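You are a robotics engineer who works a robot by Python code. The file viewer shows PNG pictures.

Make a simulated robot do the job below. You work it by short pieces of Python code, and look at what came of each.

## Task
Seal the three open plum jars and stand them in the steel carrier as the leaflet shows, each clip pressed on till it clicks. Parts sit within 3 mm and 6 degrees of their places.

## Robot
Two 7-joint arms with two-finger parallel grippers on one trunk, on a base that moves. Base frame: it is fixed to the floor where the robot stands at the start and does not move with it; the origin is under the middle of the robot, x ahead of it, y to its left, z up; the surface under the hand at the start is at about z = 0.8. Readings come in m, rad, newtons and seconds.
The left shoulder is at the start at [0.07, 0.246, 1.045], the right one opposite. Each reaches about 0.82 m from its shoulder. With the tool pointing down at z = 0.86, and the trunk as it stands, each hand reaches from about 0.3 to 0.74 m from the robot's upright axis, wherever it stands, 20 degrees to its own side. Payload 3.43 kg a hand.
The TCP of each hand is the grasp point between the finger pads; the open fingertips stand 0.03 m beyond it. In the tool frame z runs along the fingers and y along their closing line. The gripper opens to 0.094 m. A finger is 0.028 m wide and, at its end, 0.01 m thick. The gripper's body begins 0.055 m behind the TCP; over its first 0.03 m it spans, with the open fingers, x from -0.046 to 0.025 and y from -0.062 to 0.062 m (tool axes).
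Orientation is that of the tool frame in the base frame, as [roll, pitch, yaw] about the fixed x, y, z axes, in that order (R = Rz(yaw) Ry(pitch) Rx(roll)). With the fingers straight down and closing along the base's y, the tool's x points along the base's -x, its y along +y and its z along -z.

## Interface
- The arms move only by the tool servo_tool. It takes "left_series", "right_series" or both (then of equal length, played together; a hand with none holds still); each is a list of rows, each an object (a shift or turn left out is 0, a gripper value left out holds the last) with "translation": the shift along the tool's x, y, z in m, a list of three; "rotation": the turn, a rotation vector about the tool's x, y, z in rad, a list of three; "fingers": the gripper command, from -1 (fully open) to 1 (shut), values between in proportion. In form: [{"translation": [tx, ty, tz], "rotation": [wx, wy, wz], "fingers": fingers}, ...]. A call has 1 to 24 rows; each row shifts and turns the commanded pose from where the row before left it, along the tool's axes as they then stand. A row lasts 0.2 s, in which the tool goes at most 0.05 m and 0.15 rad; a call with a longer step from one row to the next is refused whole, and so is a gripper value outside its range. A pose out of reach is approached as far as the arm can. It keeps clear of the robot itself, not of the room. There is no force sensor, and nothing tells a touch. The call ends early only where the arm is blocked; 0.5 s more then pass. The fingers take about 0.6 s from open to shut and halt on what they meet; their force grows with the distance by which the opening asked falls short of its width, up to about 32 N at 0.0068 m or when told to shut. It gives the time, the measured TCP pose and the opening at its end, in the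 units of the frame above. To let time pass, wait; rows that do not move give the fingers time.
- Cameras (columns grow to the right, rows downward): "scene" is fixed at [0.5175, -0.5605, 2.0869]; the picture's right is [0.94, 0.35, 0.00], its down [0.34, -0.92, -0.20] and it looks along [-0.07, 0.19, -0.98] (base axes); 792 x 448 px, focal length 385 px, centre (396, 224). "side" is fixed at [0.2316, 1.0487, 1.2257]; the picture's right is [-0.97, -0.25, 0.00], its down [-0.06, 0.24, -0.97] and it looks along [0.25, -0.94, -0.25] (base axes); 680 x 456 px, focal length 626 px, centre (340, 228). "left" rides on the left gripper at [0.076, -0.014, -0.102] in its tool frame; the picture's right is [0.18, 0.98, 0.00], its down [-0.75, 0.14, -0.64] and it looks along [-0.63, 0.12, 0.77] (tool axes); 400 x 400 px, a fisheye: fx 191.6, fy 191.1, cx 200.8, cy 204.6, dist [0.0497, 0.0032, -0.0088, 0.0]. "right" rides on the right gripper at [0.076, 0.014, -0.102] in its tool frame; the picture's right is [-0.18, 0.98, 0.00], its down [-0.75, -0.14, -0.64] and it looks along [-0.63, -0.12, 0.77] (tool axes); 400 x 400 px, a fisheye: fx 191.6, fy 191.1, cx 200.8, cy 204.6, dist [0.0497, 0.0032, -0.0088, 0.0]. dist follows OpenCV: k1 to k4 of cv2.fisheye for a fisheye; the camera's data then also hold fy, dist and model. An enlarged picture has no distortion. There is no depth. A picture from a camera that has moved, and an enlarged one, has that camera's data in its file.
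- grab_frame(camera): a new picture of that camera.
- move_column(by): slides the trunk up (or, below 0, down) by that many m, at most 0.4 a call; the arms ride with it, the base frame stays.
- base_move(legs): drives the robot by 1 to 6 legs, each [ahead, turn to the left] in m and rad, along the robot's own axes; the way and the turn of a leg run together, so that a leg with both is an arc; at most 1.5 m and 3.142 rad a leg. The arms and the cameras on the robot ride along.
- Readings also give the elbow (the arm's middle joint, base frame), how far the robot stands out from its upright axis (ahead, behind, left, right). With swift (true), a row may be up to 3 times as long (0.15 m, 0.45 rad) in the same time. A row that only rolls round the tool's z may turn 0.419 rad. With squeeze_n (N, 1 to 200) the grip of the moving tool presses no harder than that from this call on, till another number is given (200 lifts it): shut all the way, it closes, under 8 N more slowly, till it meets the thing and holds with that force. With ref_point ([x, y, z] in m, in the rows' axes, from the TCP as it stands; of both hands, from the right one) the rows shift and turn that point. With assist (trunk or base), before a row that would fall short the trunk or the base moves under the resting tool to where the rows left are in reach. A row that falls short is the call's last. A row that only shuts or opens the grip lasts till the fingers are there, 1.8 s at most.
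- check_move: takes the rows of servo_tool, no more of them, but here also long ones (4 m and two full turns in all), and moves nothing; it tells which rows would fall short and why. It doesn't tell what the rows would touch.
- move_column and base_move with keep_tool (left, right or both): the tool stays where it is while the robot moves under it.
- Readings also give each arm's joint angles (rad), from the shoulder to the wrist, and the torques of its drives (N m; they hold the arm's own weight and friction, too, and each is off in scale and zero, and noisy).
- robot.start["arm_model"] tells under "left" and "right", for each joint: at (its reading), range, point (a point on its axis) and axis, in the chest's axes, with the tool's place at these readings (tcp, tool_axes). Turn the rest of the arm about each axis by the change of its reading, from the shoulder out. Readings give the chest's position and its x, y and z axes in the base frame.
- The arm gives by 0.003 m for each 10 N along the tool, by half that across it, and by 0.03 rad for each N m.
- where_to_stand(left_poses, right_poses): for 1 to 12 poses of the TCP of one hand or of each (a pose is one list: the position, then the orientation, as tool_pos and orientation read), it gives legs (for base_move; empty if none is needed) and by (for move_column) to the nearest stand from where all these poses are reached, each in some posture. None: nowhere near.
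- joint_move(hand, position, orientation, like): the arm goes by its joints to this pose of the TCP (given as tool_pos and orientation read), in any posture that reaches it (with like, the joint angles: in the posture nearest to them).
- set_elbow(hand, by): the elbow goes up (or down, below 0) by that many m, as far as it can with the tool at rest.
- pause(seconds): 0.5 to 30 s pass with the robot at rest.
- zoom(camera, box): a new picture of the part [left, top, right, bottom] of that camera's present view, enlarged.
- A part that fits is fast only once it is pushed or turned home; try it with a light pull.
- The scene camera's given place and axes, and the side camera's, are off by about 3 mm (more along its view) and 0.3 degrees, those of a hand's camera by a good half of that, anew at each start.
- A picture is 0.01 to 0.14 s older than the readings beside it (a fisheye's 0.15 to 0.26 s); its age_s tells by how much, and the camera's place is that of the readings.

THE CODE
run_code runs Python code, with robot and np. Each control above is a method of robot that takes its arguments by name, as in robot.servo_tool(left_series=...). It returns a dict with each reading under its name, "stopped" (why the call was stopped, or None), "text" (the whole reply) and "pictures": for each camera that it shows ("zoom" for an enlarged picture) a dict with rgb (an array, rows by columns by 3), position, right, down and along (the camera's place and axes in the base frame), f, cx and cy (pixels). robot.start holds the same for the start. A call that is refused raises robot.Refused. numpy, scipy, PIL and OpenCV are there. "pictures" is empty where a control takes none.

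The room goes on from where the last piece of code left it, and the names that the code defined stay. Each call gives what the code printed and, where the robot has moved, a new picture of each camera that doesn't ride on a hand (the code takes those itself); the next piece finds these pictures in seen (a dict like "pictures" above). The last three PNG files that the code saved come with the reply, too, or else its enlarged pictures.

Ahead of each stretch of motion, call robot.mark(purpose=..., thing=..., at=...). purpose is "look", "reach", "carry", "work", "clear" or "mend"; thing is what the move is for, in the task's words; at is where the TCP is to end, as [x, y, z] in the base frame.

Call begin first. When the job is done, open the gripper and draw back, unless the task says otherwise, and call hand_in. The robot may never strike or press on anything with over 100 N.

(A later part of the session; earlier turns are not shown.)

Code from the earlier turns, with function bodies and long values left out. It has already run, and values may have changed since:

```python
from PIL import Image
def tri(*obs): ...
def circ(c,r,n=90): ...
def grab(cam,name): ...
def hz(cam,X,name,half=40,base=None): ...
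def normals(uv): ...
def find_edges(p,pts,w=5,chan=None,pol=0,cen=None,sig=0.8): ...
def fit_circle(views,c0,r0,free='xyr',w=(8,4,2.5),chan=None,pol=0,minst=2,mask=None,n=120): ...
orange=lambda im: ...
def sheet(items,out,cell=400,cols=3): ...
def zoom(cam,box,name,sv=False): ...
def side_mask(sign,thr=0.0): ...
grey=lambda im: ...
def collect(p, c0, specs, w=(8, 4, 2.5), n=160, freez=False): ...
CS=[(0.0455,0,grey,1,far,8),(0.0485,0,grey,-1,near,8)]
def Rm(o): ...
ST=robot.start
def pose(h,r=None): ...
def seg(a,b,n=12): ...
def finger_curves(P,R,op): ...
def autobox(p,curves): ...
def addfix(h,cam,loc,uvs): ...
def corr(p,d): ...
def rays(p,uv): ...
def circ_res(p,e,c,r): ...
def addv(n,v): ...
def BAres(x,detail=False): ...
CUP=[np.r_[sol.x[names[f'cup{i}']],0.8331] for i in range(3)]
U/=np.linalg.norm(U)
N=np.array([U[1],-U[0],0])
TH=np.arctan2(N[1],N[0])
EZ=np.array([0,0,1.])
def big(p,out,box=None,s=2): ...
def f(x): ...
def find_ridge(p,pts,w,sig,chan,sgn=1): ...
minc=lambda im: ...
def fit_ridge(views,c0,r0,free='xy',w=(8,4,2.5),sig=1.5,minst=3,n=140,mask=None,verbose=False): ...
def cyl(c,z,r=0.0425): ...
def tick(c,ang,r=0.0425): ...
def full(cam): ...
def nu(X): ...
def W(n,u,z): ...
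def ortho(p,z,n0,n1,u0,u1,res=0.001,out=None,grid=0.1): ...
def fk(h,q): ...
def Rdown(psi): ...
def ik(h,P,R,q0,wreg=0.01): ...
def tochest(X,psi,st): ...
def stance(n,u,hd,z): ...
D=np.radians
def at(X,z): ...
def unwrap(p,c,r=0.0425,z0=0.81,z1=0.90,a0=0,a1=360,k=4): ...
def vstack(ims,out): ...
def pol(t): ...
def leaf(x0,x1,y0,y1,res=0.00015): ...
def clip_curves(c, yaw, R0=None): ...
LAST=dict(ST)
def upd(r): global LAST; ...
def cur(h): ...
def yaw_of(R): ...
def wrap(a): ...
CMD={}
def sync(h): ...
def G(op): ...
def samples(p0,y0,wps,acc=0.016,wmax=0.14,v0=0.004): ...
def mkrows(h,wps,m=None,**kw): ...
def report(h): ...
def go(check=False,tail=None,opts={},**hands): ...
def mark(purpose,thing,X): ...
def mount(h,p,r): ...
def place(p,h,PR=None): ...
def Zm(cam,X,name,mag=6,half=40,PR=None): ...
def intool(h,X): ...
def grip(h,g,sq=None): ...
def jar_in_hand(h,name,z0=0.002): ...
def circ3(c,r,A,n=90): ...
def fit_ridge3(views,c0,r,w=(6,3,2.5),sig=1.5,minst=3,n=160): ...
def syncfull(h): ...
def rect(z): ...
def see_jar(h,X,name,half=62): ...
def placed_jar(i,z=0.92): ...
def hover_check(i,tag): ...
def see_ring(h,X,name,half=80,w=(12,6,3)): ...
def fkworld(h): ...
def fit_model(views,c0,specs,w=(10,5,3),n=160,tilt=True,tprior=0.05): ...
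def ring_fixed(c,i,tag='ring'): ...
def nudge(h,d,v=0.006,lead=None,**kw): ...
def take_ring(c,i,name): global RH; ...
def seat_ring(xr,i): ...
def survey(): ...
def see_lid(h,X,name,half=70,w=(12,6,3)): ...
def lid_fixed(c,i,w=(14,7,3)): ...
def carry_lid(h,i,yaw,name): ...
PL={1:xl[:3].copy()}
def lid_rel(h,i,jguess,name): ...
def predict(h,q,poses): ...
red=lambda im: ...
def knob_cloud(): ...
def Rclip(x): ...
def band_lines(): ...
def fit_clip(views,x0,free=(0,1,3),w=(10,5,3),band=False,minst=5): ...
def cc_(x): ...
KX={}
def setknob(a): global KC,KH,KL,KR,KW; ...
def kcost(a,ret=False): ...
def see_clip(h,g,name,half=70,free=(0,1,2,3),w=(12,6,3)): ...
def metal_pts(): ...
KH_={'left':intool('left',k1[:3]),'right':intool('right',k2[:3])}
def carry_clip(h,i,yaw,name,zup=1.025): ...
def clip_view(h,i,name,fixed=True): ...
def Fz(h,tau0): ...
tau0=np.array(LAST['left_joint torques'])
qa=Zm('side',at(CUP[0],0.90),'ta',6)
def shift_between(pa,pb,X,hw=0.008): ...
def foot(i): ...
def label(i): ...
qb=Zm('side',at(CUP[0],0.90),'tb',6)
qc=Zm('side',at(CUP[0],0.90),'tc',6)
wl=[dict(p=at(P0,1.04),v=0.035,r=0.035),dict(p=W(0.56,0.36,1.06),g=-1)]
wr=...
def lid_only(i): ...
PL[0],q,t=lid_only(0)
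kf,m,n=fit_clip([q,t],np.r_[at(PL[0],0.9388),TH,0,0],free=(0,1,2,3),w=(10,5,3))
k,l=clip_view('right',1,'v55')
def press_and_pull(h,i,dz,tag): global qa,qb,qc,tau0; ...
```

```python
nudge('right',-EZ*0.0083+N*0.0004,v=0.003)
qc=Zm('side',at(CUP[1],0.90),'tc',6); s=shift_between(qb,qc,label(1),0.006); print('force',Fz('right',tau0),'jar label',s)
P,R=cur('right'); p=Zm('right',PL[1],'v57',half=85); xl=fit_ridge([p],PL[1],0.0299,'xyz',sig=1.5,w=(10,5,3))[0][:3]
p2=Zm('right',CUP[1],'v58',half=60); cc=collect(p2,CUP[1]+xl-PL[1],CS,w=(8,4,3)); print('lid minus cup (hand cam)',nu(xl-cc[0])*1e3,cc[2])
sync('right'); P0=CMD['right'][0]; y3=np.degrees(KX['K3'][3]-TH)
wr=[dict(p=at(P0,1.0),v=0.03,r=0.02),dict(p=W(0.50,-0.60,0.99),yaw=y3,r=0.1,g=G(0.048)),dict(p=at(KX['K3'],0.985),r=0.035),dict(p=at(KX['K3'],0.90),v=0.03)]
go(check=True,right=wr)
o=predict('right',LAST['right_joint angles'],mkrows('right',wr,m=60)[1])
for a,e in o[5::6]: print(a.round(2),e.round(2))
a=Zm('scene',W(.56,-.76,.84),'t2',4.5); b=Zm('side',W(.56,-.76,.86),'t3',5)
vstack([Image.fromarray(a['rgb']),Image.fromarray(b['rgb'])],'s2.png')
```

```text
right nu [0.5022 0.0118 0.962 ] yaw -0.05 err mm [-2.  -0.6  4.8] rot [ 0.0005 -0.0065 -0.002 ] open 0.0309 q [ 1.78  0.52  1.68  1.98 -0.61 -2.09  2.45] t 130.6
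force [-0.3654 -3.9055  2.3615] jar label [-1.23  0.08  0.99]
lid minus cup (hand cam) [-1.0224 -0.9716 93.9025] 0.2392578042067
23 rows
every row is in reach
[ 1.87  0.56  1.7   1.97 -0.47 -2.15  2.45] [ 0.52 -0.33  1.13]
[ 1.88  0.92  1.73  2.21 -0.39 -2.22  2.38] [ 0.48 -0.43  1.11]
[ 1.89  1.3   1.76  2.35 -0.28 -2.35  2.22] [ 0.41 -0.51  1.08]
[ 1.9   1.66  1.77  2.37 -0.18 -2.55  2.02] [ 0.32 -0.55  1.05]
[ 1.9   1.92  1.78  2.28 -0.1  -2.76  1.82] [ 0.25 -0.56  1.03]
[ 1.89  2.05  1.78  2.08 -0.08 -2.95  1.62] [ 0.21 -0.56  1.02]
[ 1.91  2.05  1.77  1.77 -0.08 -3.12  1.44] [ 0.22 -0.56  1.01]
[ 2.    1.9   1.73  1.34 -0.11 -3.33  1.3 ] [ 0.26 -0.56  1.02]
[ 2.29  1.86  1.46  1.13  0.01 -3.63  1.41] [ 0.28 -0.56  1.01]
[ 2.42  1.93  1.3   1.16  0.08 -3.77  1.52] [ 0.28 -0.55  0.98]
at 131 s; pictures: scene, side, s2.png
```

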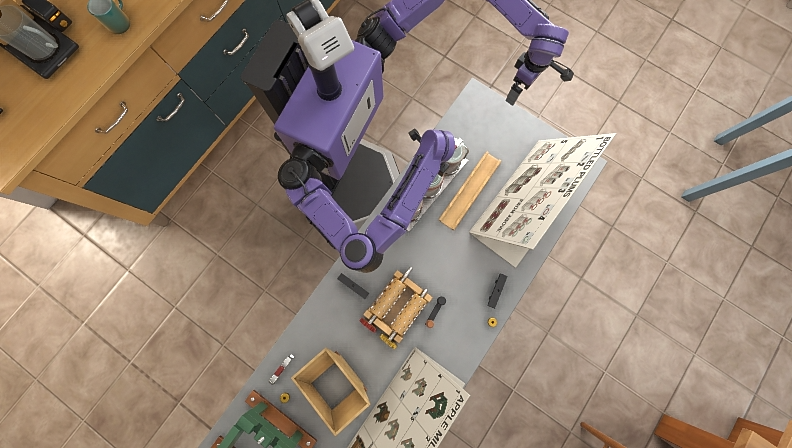

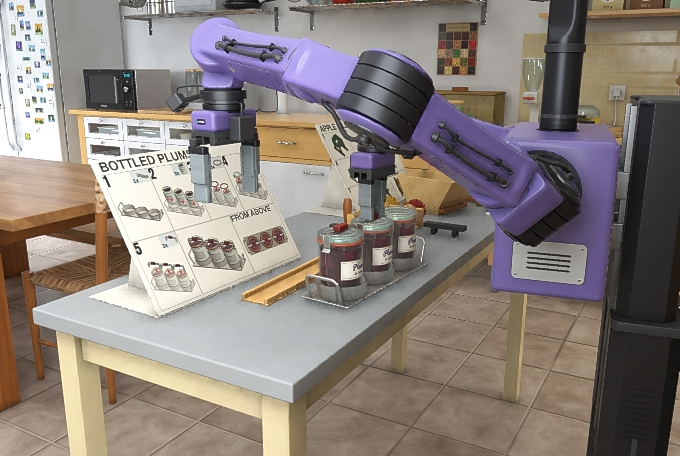

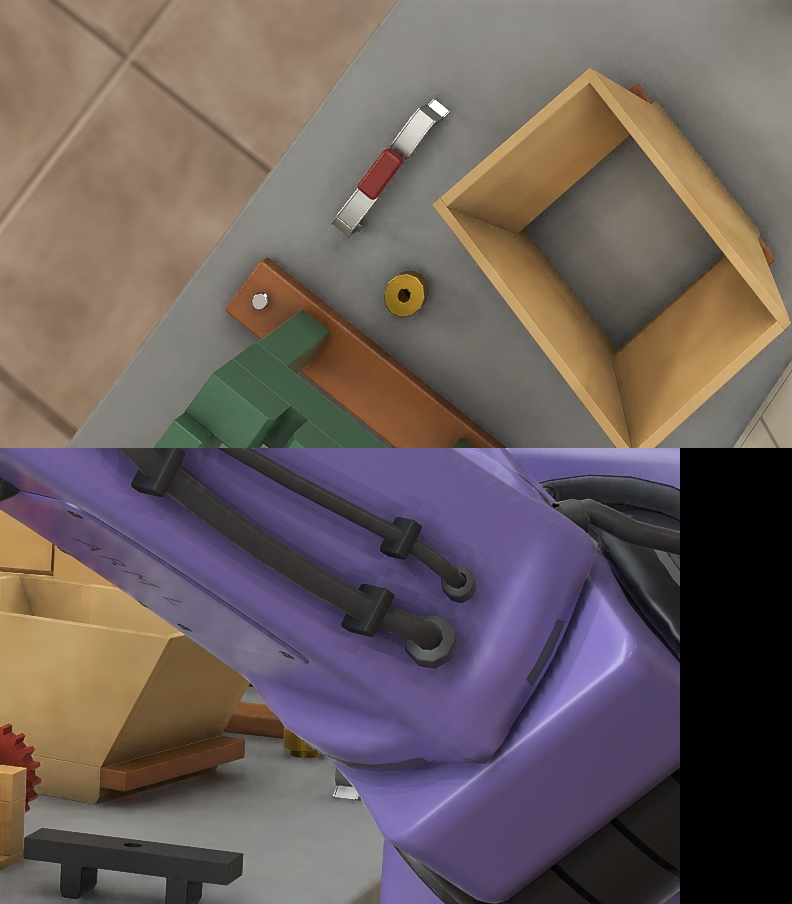

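```python
c1=tri((a,434,204),(b,289,163));c2=tri((a,590,69),(b,170,188));c3=tri((a,215,376),(b,434,33))
print('hopper',nu(c1[0]),c1[1],nu(c2[0]),c2[1],'frame',nu(c3[0]),c3[1])
mark('clear','second clip',at(CUP[1],1.0))
grip('right',G(0.043))
sync('right'); P0=CMD['right'][0]
wr=[dict(p=at(P0,1.0),v=0.03,r=0.02),dict(p=at(KX['K3'],0.995),yaw=y3,r=0.035,g=G(0.047),v=0.048),dict(p=at(KX['K3'],0.90),v=0.03)]
go(check=True,right=wr)
ok=c1[0][2]<0.915 and nu(c1[0])[0]>0.57
if ok:
    mark('reach','third clip',at(KX['K3'],0.864))
    r=go(right=wr); print(nu(np.array(LAST['right_elbow'])))
    k3,p=see_clip('right',KX['K3'],'v59')
    f0=place(robot.grab_frame(camera='right')['pictures']['right'],'right')
    sheet([(p,cc_(k3),(0,0,400,400)),(f0,cc_(k3),(0,0,400,400))],'s1.png',cell=700)
```

```text
hopper [ 0.5768 -0.7141  0.9053] [0.0003761135395156782, 0.00037611353951571446] [ 0.5981 -0.5884  0.9063] [0.00016108533093168106, 0.00016108533093184236] frame [ 0.5443 -0.8499  0.971 ] [0.003637638526012654, 0.0036376385260126504]
right nu [0.5023 0.012  0.9617] yaw -0.16 err mm [ 0.1  0.1 -0.3] rot [ 0.0065 -0.0044 -0.002 ] open 0.0427 q [ 1.78  0.52  1.69  1.98 -0.61 -2.09  2.44] t 131.1
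22 rows
every row is in reach
right nu [ 0.5325 -0.7422  0.8968] yaw 3.5 err mm [ 3.   2.  -3.2] rot [ 0.0061 -0.0028  0.0045] open 0.0467 q [ 1.74  1.9   1.61  1.16 -0.95 -2.15  0.19] t 136.1
[ 0.2552 -0.562   1.034 ]
clip seen [0.5453 0.8003 0.9215] yaw 3.3 tilt [0. 0.] 0.26 100 in tool [ 2.5504 -1.455  55.0676]
at 136 s; pictures: scene, side, s1.png
```

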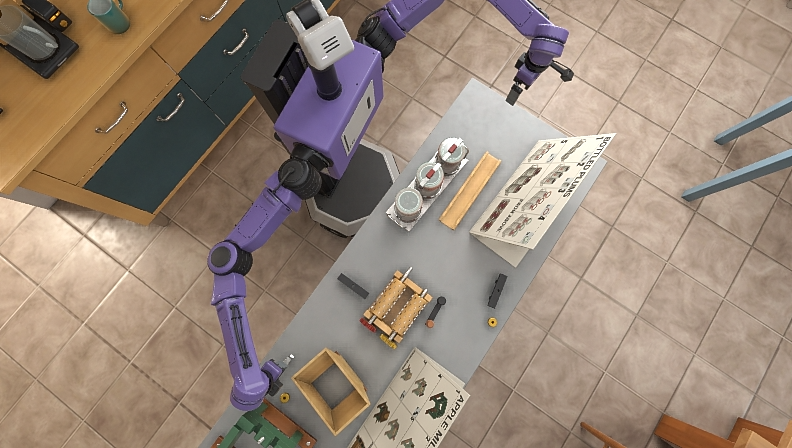

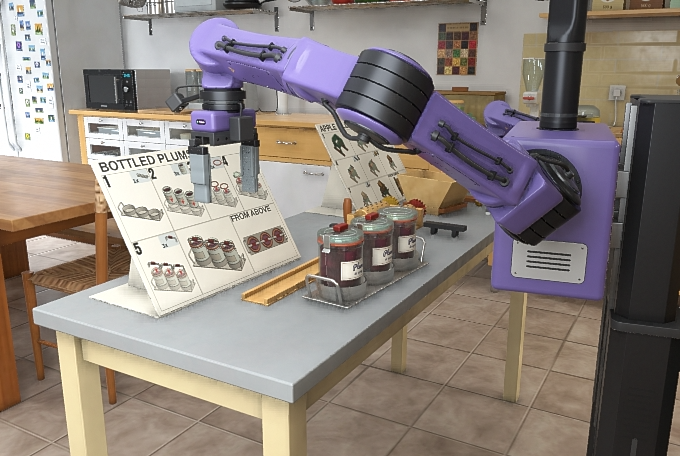

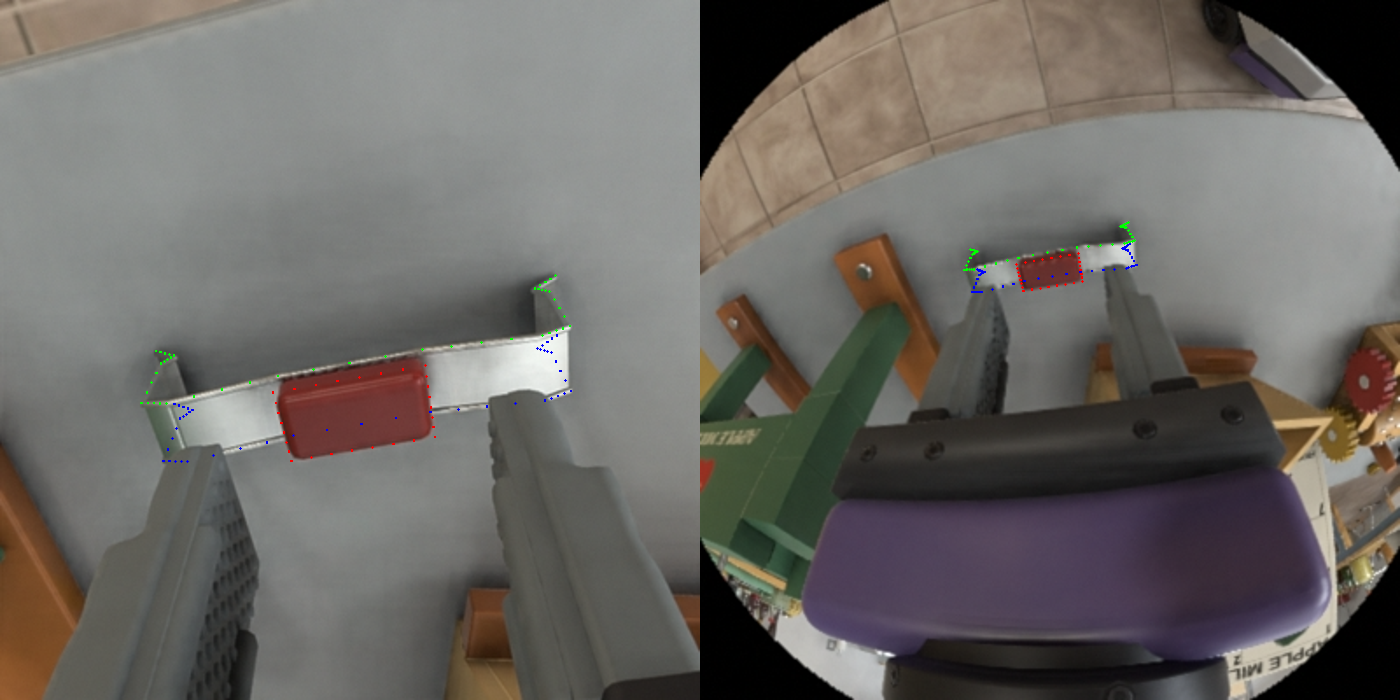

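```python
sync('right'); yr=np.degrees(k3[3]-TH)
r=go(right=[dict(p=at(k3,k3[2]+0.044),yaw=yr,v=0.012,r=0.005),dict(p=at(k3,k3[2]+0.024),v=0.012)],acc=0.007,v0=0.003)
k3,p=see_clip('right',k3,'v60',half=80); t=intool('right',k3[:3])
sheet([(p,cc_(k3),(0,0,400,400))],'s2.png',cell=700)
if abs(t[0])<0.003 and abs(t[1])<0.003 and 0.021<t[2]<0.0275:
    grip('right',1,200)
    P,R=cur('right'); g=np.r_[P+R@[t[0],0,t[2]],yaw_of(R),0,0]; k3,p=see_clip('right',g,'v61',half=80,free=(0,1,3),w=(8,4,3)); KH_['right']=intool('right',k3[:3])
    sheet([(p,cc_(k3),(0,0,400,400))],'s2.png',cell=700)
    PL[2],q,t=lid_only(2)
    sync('right'); Q0=CMD['right'][0]; tg=PL[2]-Rdown(TH)@KH_['right']-N*0.0004+U*0.0005
    wr=[dict(p=at(Q0,1.025),v=0.04,r=0.045),dict(p=at(tg,1.025),yaw=0,v=0.048,r=0.018),dict(p=at(tg,0.9715+KH_['right'][2]),yaw=0,v=0.012)]
    go(check=True,right=wr,acc=0.014)
```

```text
right nu [ 0.5304 -0.7451  0.8667] yaw 3.5 err mm [ 0.4 -1.6  1. ] rot [ 0.0061 -0.0028  0.0031] open 0.0467 q [ 1.75  1.92  1.52  1.17 -0.99 -2.04  0.12] t 137.5
clip seen [ 1.0228 -1.0698 -1.5206] yaw 3.8 tilt [0. 0.] 0.62 96 in tool [-0.6746  0.3213 26.5025]
right nu [ 0.5291 -0.7447  0.8656] yaw 3.5 err mm [-0.9 -1.2 -0.1] rot [ 0.0061 -0.0028  0.0031] open 0.0307 q [ 1.75  1.92  1.52  1.16 -0.99 -2.03  0.12] t 138.1
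clip seen [0.293  0.1851 0.    ] yaw 5.3 tilt [0. 0.] 0.69 71 in tool [-0.9783  0.1669 26.5039]
lid 2 minus cup [ 0.9517 -1.0281 93.8081] z 0.9269080648138078 tilt [0.0005 0.0015] 0.2 320
22 rows
every row is in reach
at 138 s; pictures: scene, side, s2.png
```

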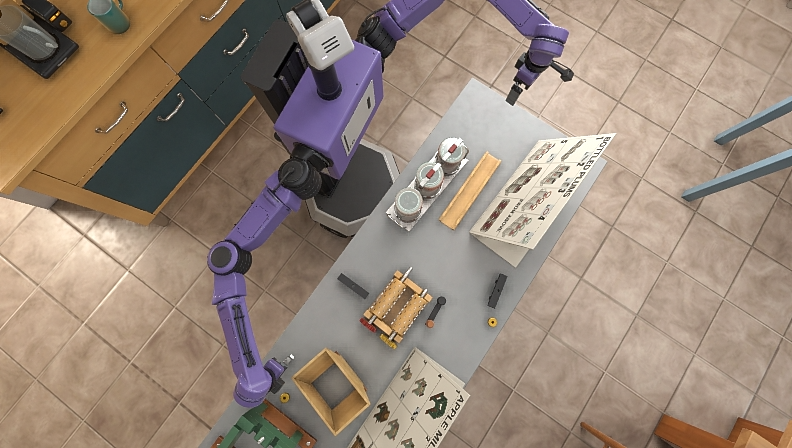

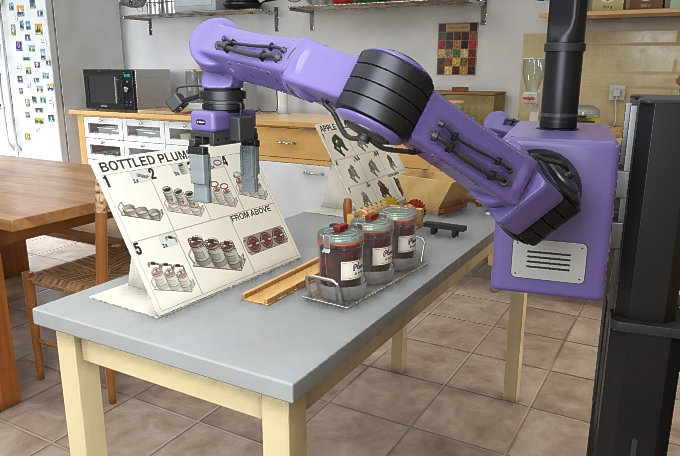

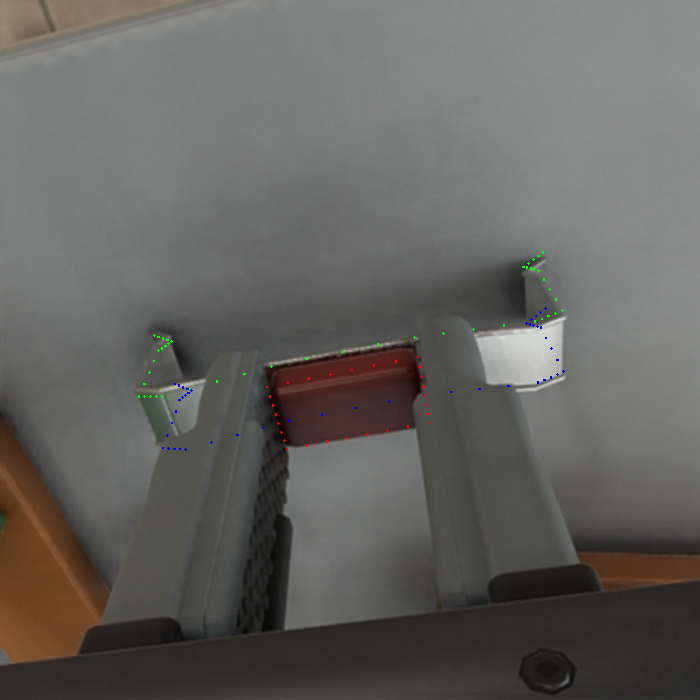

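```python
mark('carry','third clip',at(PL[2],0.964))
r=go(right=wr,acc=0.014)
k,l=clip_view('right',2,'v62'); print(LAST['right_joint torques'])
```

```text
right nu [ 0.5076 -0.0952  1.0009] yaw -0.22 err mm [ 3.6 -0.5  2.9] rot [ 0.0069 -0.0003 -0.0039] open 0.0307 q [ 1.73  0.88  1.87  2.18 -0.37 -2.33  2.49] t 143.1
clip seen [-0.2027 -0.0801  0.    ] yaw 0.2 tilt [0. 0.] 0.49 70 in tool [-0.776   0.086  26.5037]
lid in hand cam minus known [-0.6498 -0.8109 -2.0396] (0.01, 90) clip-lid [ 3.6255  0.8657 49.5274]
[11.34, -0.82, 6.3, -1.3, 0.06, 0.12, 0.1]
at 143 s; pictures: scene, side, s1.png
```

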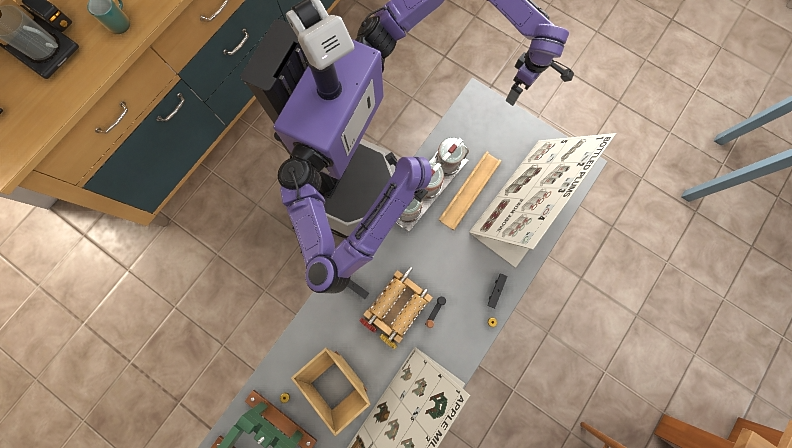

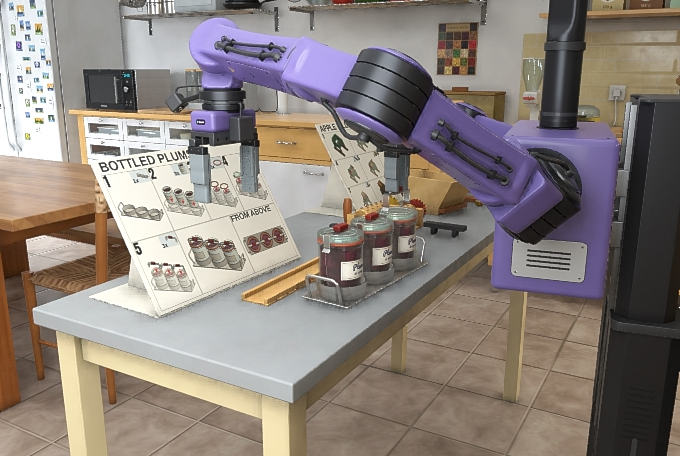

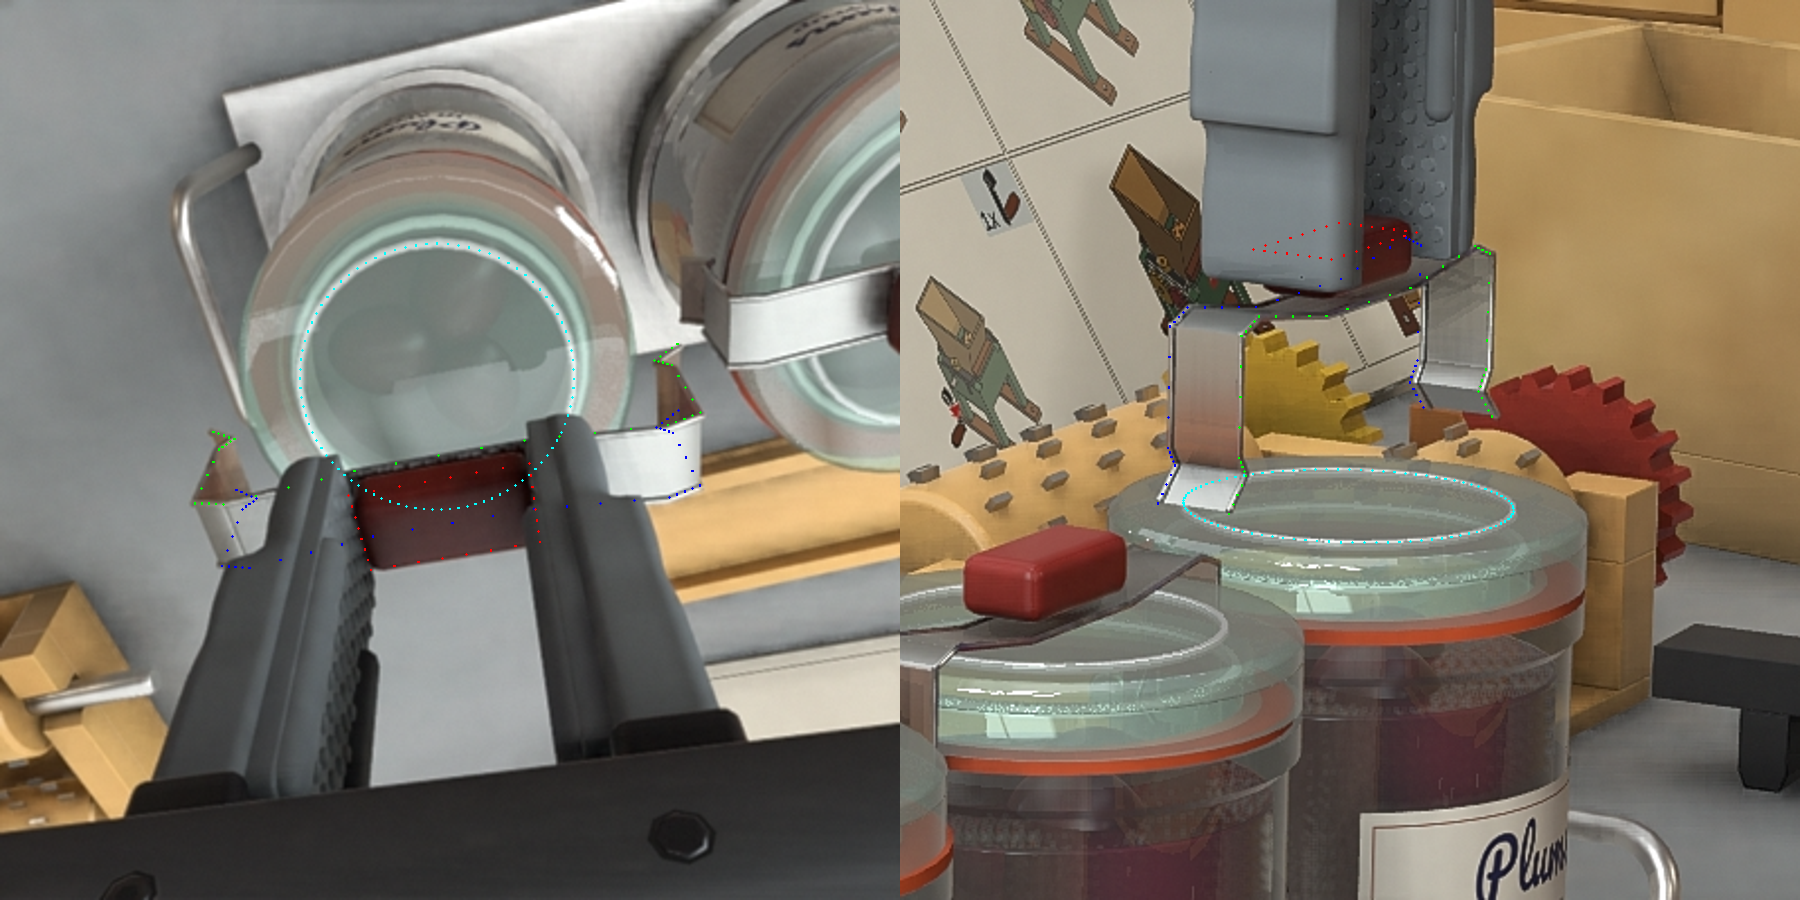

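```python
mark('work','third clip',at(PL[2],0.964))
nudge('right',-N*0.0033-U*0.0002-EZ*0.0125,v=0.004,lead=0.5)
k,l=clip_view('right',2,'v63'); o=nu(k[:3]-l)
if abs(o[0])<0.0012 and abs(o[1]-0.0005)<0.0009:
    s=press_and_pull('right',2,k[2]-l[2],'v64')
```

```text
right nu [ 0.5045 -0.095   0.9884] yaw -0.22 err mm [0.3 0.4 0. ] rot [ 0.0076  0.0016 -0.    ] open 0.0307 q [ 1.7   0.88  1.86  2.2  -0.42 -2.31  2.48] t 144.2
clip seen [-0.2952 -0.1499  0.    ] yaw 0.1 tilt [0. 0.] 0.23 62 in tool [-0.6837  0.0158 26.504 ]
lid in hand cam minus known [-1.1901 -0.4756 -3.1068] (0.23, 88) clip-lid [ 0.9806  0.6623 38.0928]
right nu [ 0.5046 -0.0949  0.9628] yaw -0.39 err mm [0.1 0.  6.9] rot [ 0.0078 -0.0038 -0.003 ] open 0.0307 q [ 1.62  0.9   1.88  2.23 -0.5  -2.28  2.46] t 146.0
moved 0.025599999999999956 expected 0.02549282167945849 force on hand [-0.5464 -1.2559 20.3347]
jar label shift by pressing [-0. -0.  1.]
clip seen [-0.2131 -0.1     0.    ] yaw -0.5 tilt [0. 0.] 0.5 70 in tool [-0.766   0.0654 26.5028]
lid in hand cam minus known [-0.5057 -0.3793 -1.7287] (0.01, 98) clip-lid [ 0.6066  0.6985 11.1202]
right nu [ 0.5055 -0.0951  0.9661] yaw -0.22 err mm [  0.9  -0.2 -10.4] rot [0.0101 0.0027 0.003 ] open 0.0307 q [ 1.64  0.89  1.87  2.23 -0.48 -2.28  2.46] t 147.2
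pull: hand up 0.0032999999999999696 force [  0.0106  -1.5558 -10.0643] jar label (left, up) [0.09 1.75 0.99]
at 147 s; pictures: scene, side, s1.png, s2.png
```

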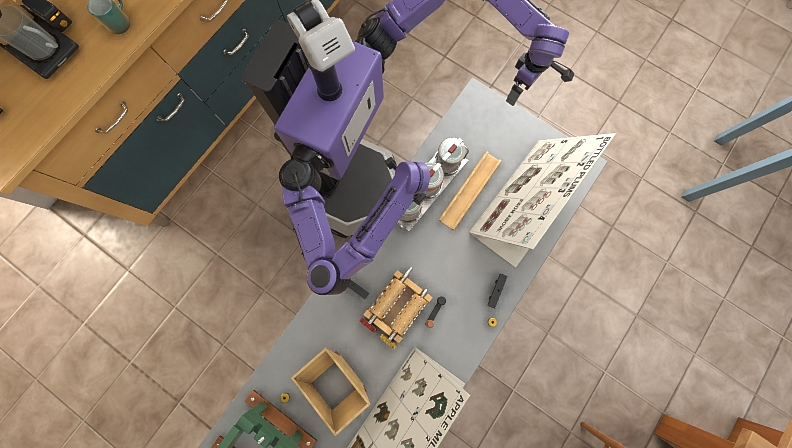

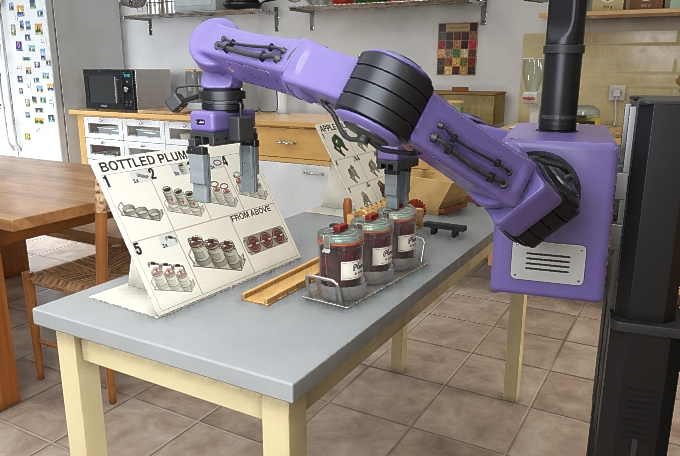

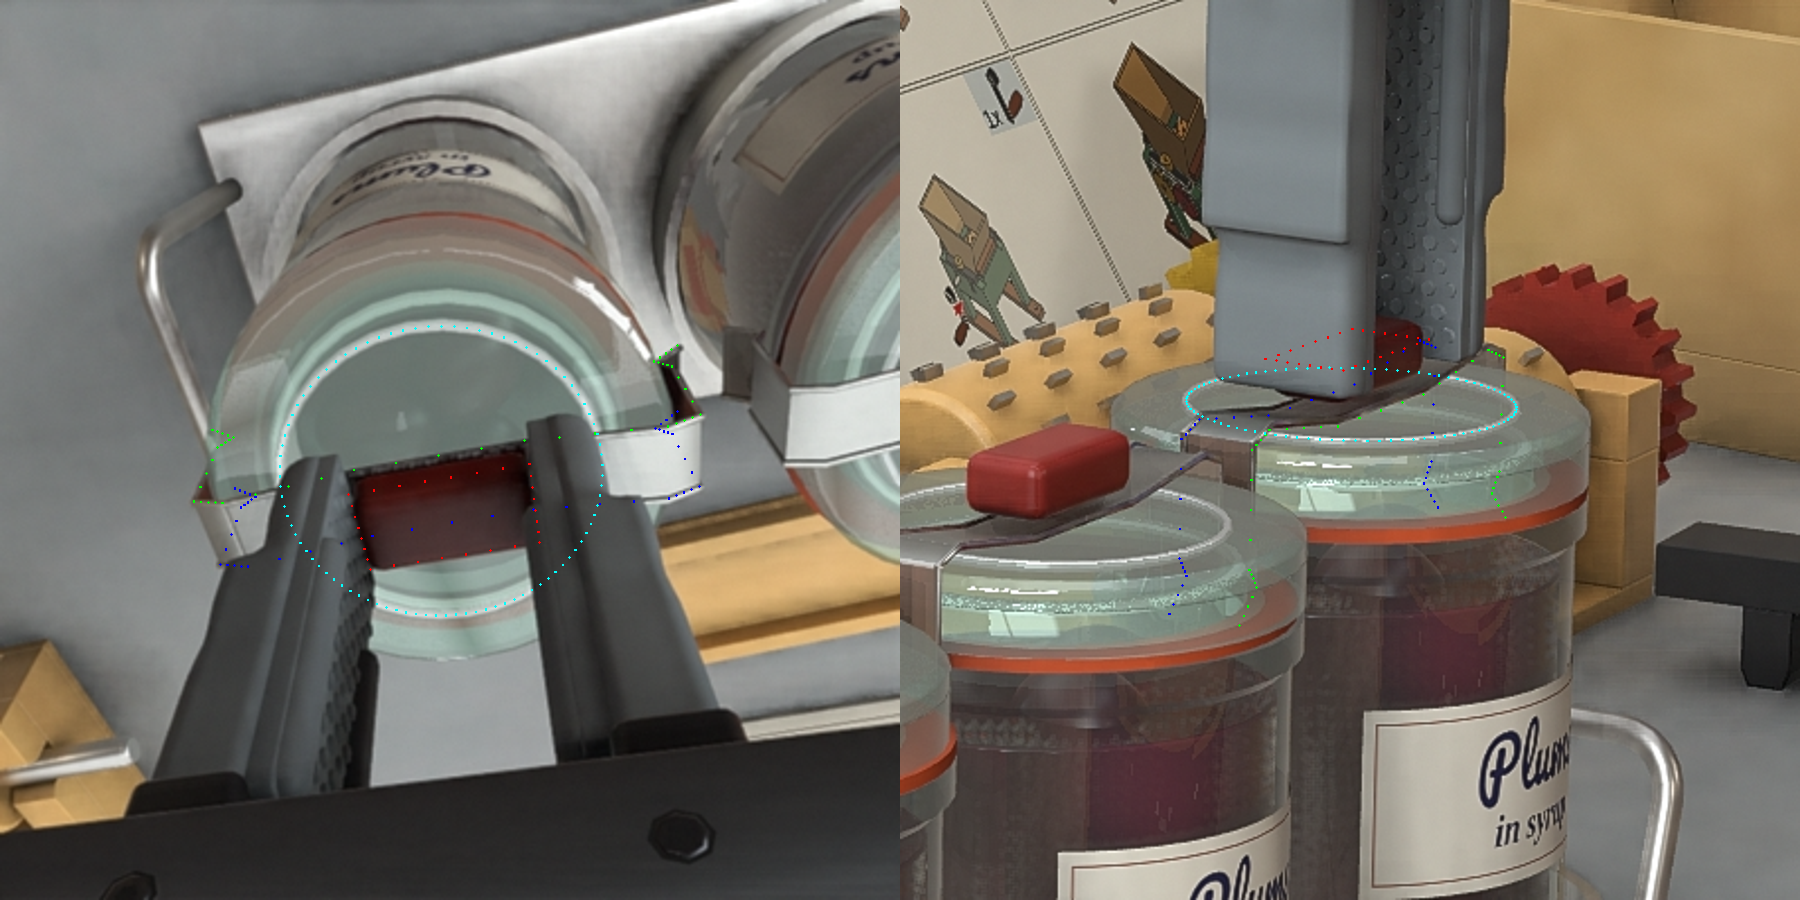

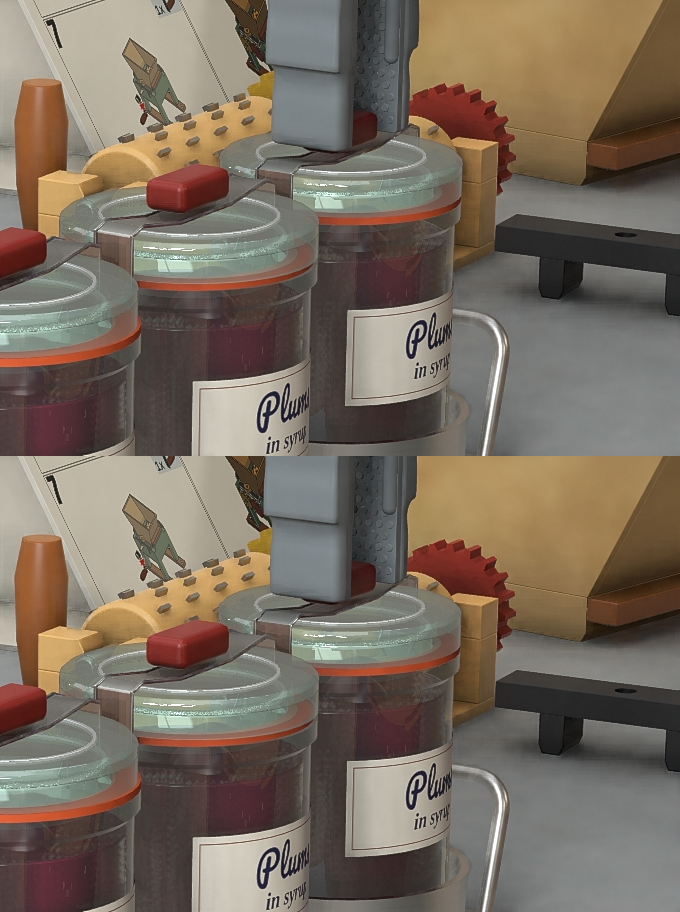

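```python
nudge('right',-EZ*0.0066-N*0.0004,v=0.003)
qc=Zm('side',at(CUP[2],0.90),'tc',6); s=shift_between(qb,qc,label(2),0.006); print('force',Fz('right',tau0),'jar label',s)
p=Zm('right',PL[2],'v65',half=85); xl=fit_ridge([p],PL[2],0.0299,'xyz',sig=1.5,w=(10,5,3))[0][:3]
p2=Zm('right',CUP[2],'v66',half=60); cc=collect(p2,CUP[2]+xl-PL[2],CS,w=(8,4,3)); o=nu(xl-cc[0]); print('lid minus cup (hand cam)',o*1e3,cc[2])
if abs(s[1])<0.5 and np.hypot(*o[:2])<0.0023:
    mark('clear','third clip',W(0.50,-0.36,1.06))
    grip('right',G(0.043))
    sync('right'); P0=CMD['right'][0]
    r=go(right=[dict(p=at(P0,1.04),v=0.035,r=0.04),dict(p=W(0.50,-0.36,1.06),g=-1)])
```

```text
right nu [ 0.5049 -0.0944  0.9628] yaw -0.22 err mm [-0.3  0.7  3.3] rot [ 0.01   -0.0036  0.    ] open 0.0307 q [ 1.64  0.89  1.87  2.23 -0.5  -2.27  2.46] t 148.1
force [ 0.2687  0.8489 -0.0299] jar label [ 0.44 -0.    0.99]
lid minus cup (hand cam) [ 1.3497 -0.9131 93.8081] 0.2333445559512169
right nu [ 0.5056 -0.095   0.9623] yaw -0.22 err mm [0.5 0.1 2.8] rot [ 0.0081 -0.0029  0.    ] open 0.043 q [ 1.64  0.89  1.87  2.24 -0.5  -2.27  2.46] t 148.7
right nu [ 0.5023 -0.2928  1.0556] yaw -0.22 err mm [ 2.3 67.2 -4.4] rot [ 0.0058 -0.0063  0.    ] open 0.0938 q [ 2.21  1.53  1.63  2.26  0.25 -2.88  2.43] t 151.0
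at 151 s; pictures: scene, side, 502_zoom.png, 503_zoom.png, 504_zoom.png
```

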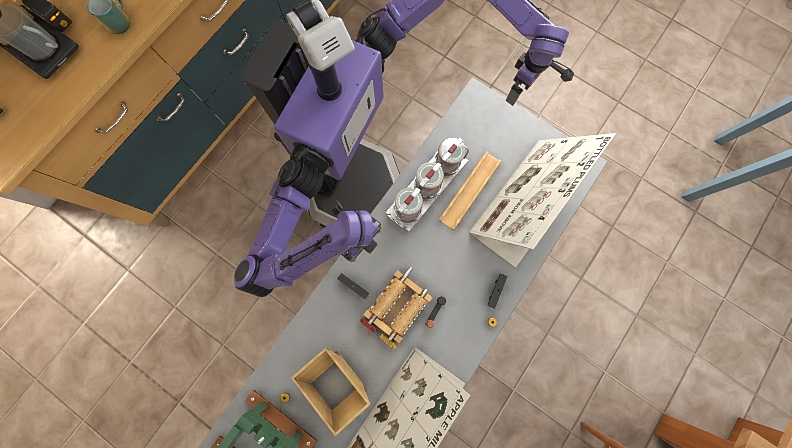

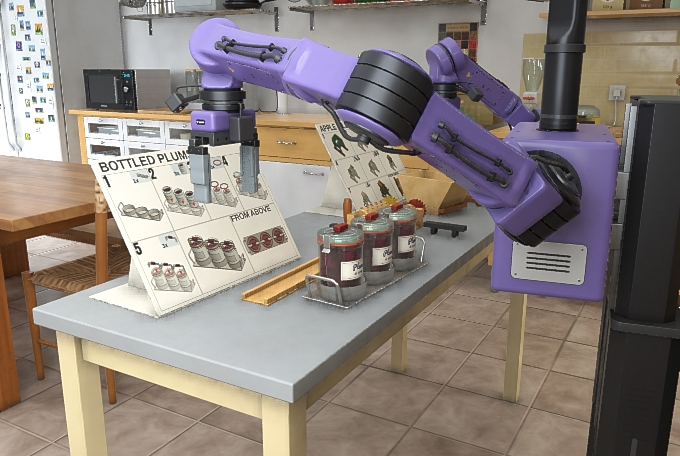

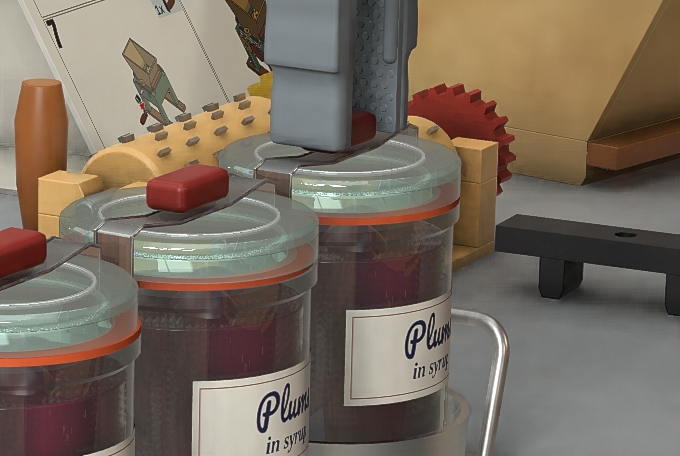

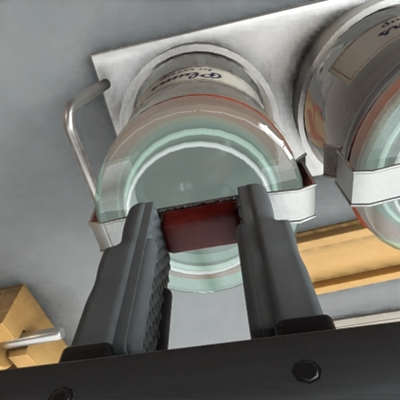

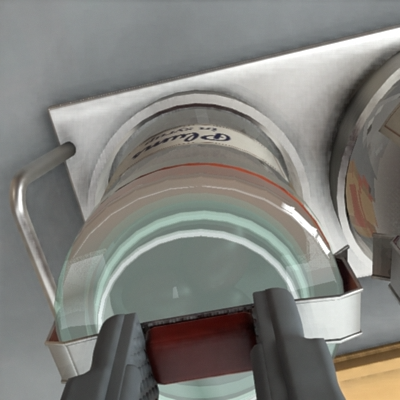

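```python
print(r['text'][:600])
items=[]
for i in range(3):
    PL[i],q,t=lid_only(i)
    kf,m,n=fit_clip([q,t],np.r_[at(PL[i],0.9388),TH,0,0],free=(0,1,2,3),w=(10,5,3)); print('   clip minus cup',nu(kf[:3]-CUP[i])*1e3,'z',round(kf[2],4),'yaw',round(np.degrees(kf[3]-TH),1),m,n)
    t2=Zm('scene',at(CUP[i],0.88),'t4',6); cc=collect(t2,CUP[i],[CS[1]],w=(4,3)); print('   cup moved',nu(cc[0]-CUP[i])*1e3)
    q2=Zm('side',at(CUP[i],0.88),'t5',6); J=at(kf,0.9196)
    items.append((t,cc_(kf)+[circ(PL[i],.0299)])); items.append((q2,[circ(at(J,0.9116),.044),circ(at(J,0.85),.042),circ(CUP[i],.0485),tick(J,TH+D(124.5))],(112,0,568,456)))
sheet(items[::2]+items[1::2],'s1.png',cell=560)
big(Zm('side',at(CUP[1],0.87),'t1',3.6),'s2.png',s=2)
from PIL import ImageChops
a0=Image.fromarray(ST['pictures']['scene']['rgb']); a1=Image.fromarray(robot.grab_frame(camera='scene')['pictures']['scene']['rgb'])
ImageChops.difference(a0,a1).point(lambda v:min(255,v*3)).crop((180,60,640,448)).resize((1150,970)).save('s3.png')
```

```text
time_s: 151.0
left_tool_pos: [0.6465, 0.1551, 1.0595]
left_orientation: [3.139, 0.001, -0.339]
left_opening: 0.0938
left_joint angles: [2.37, 0.803, 1.025, 1.47, 1.37, 2.098, -0.419]
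left_joint torques: [13.27, -3.1, 6.8, -3.77, -0.03, -0.01, 0.03]
left_elbow: [0.3642, 0.3298, 1.1888]
right_tool_pos: [0.3765, -0.4431, 1.0556]
right_orientation: [3.134, 0.004, 2.799]
right_opening: 0.0938
right_joint angles: [2.211, 1.529, 1.63, 2.257, 0.25, -2.878, 2.431]
right_joint torques: [6.58, -6.85, 4.78, -2.3, 0.2, 0.0, 0.16]
right_elbow: [0.1507, -0.6272, 1.072]
right hand out of reach, approached as 
lid 0 minus cup [ 1.9875  0.7821 93.8808] z 0.9269808427779168 tilt [0.0014 0.0012] 0.21 232
   clip minus cup [  1.2137   0.7322 106.1667] z 0.9393 yaw -0.3 0.26 172
   cup moved [0.0193 0.1334 0.    ]
lid 1 minus cup [-1.1679 -0.5209 93.8451] z 0.9269451168203128 tilt [0.0005 0.0011] 0.19 262
   clip minus cup [ -0.316  -0.8   106.076] z 0.9392 yaw 0.3 0.44 138
   cup moved [-0.0607  0.0617  0.    ]
lid 2 minus cup [ 1.2052 -0.5706 93.8279] z 0.9269279499954606 tilt [0.001  0.0012] 0.19 262
   clip minus cup [  1.4876   0.2761 106.1678] z 0.9393 yaw -0.2 0.29 148
   cup moved [-0.065   0.0198  0.    ]
at 151 s; pictures: s1.png, s2.png, s3.png
```

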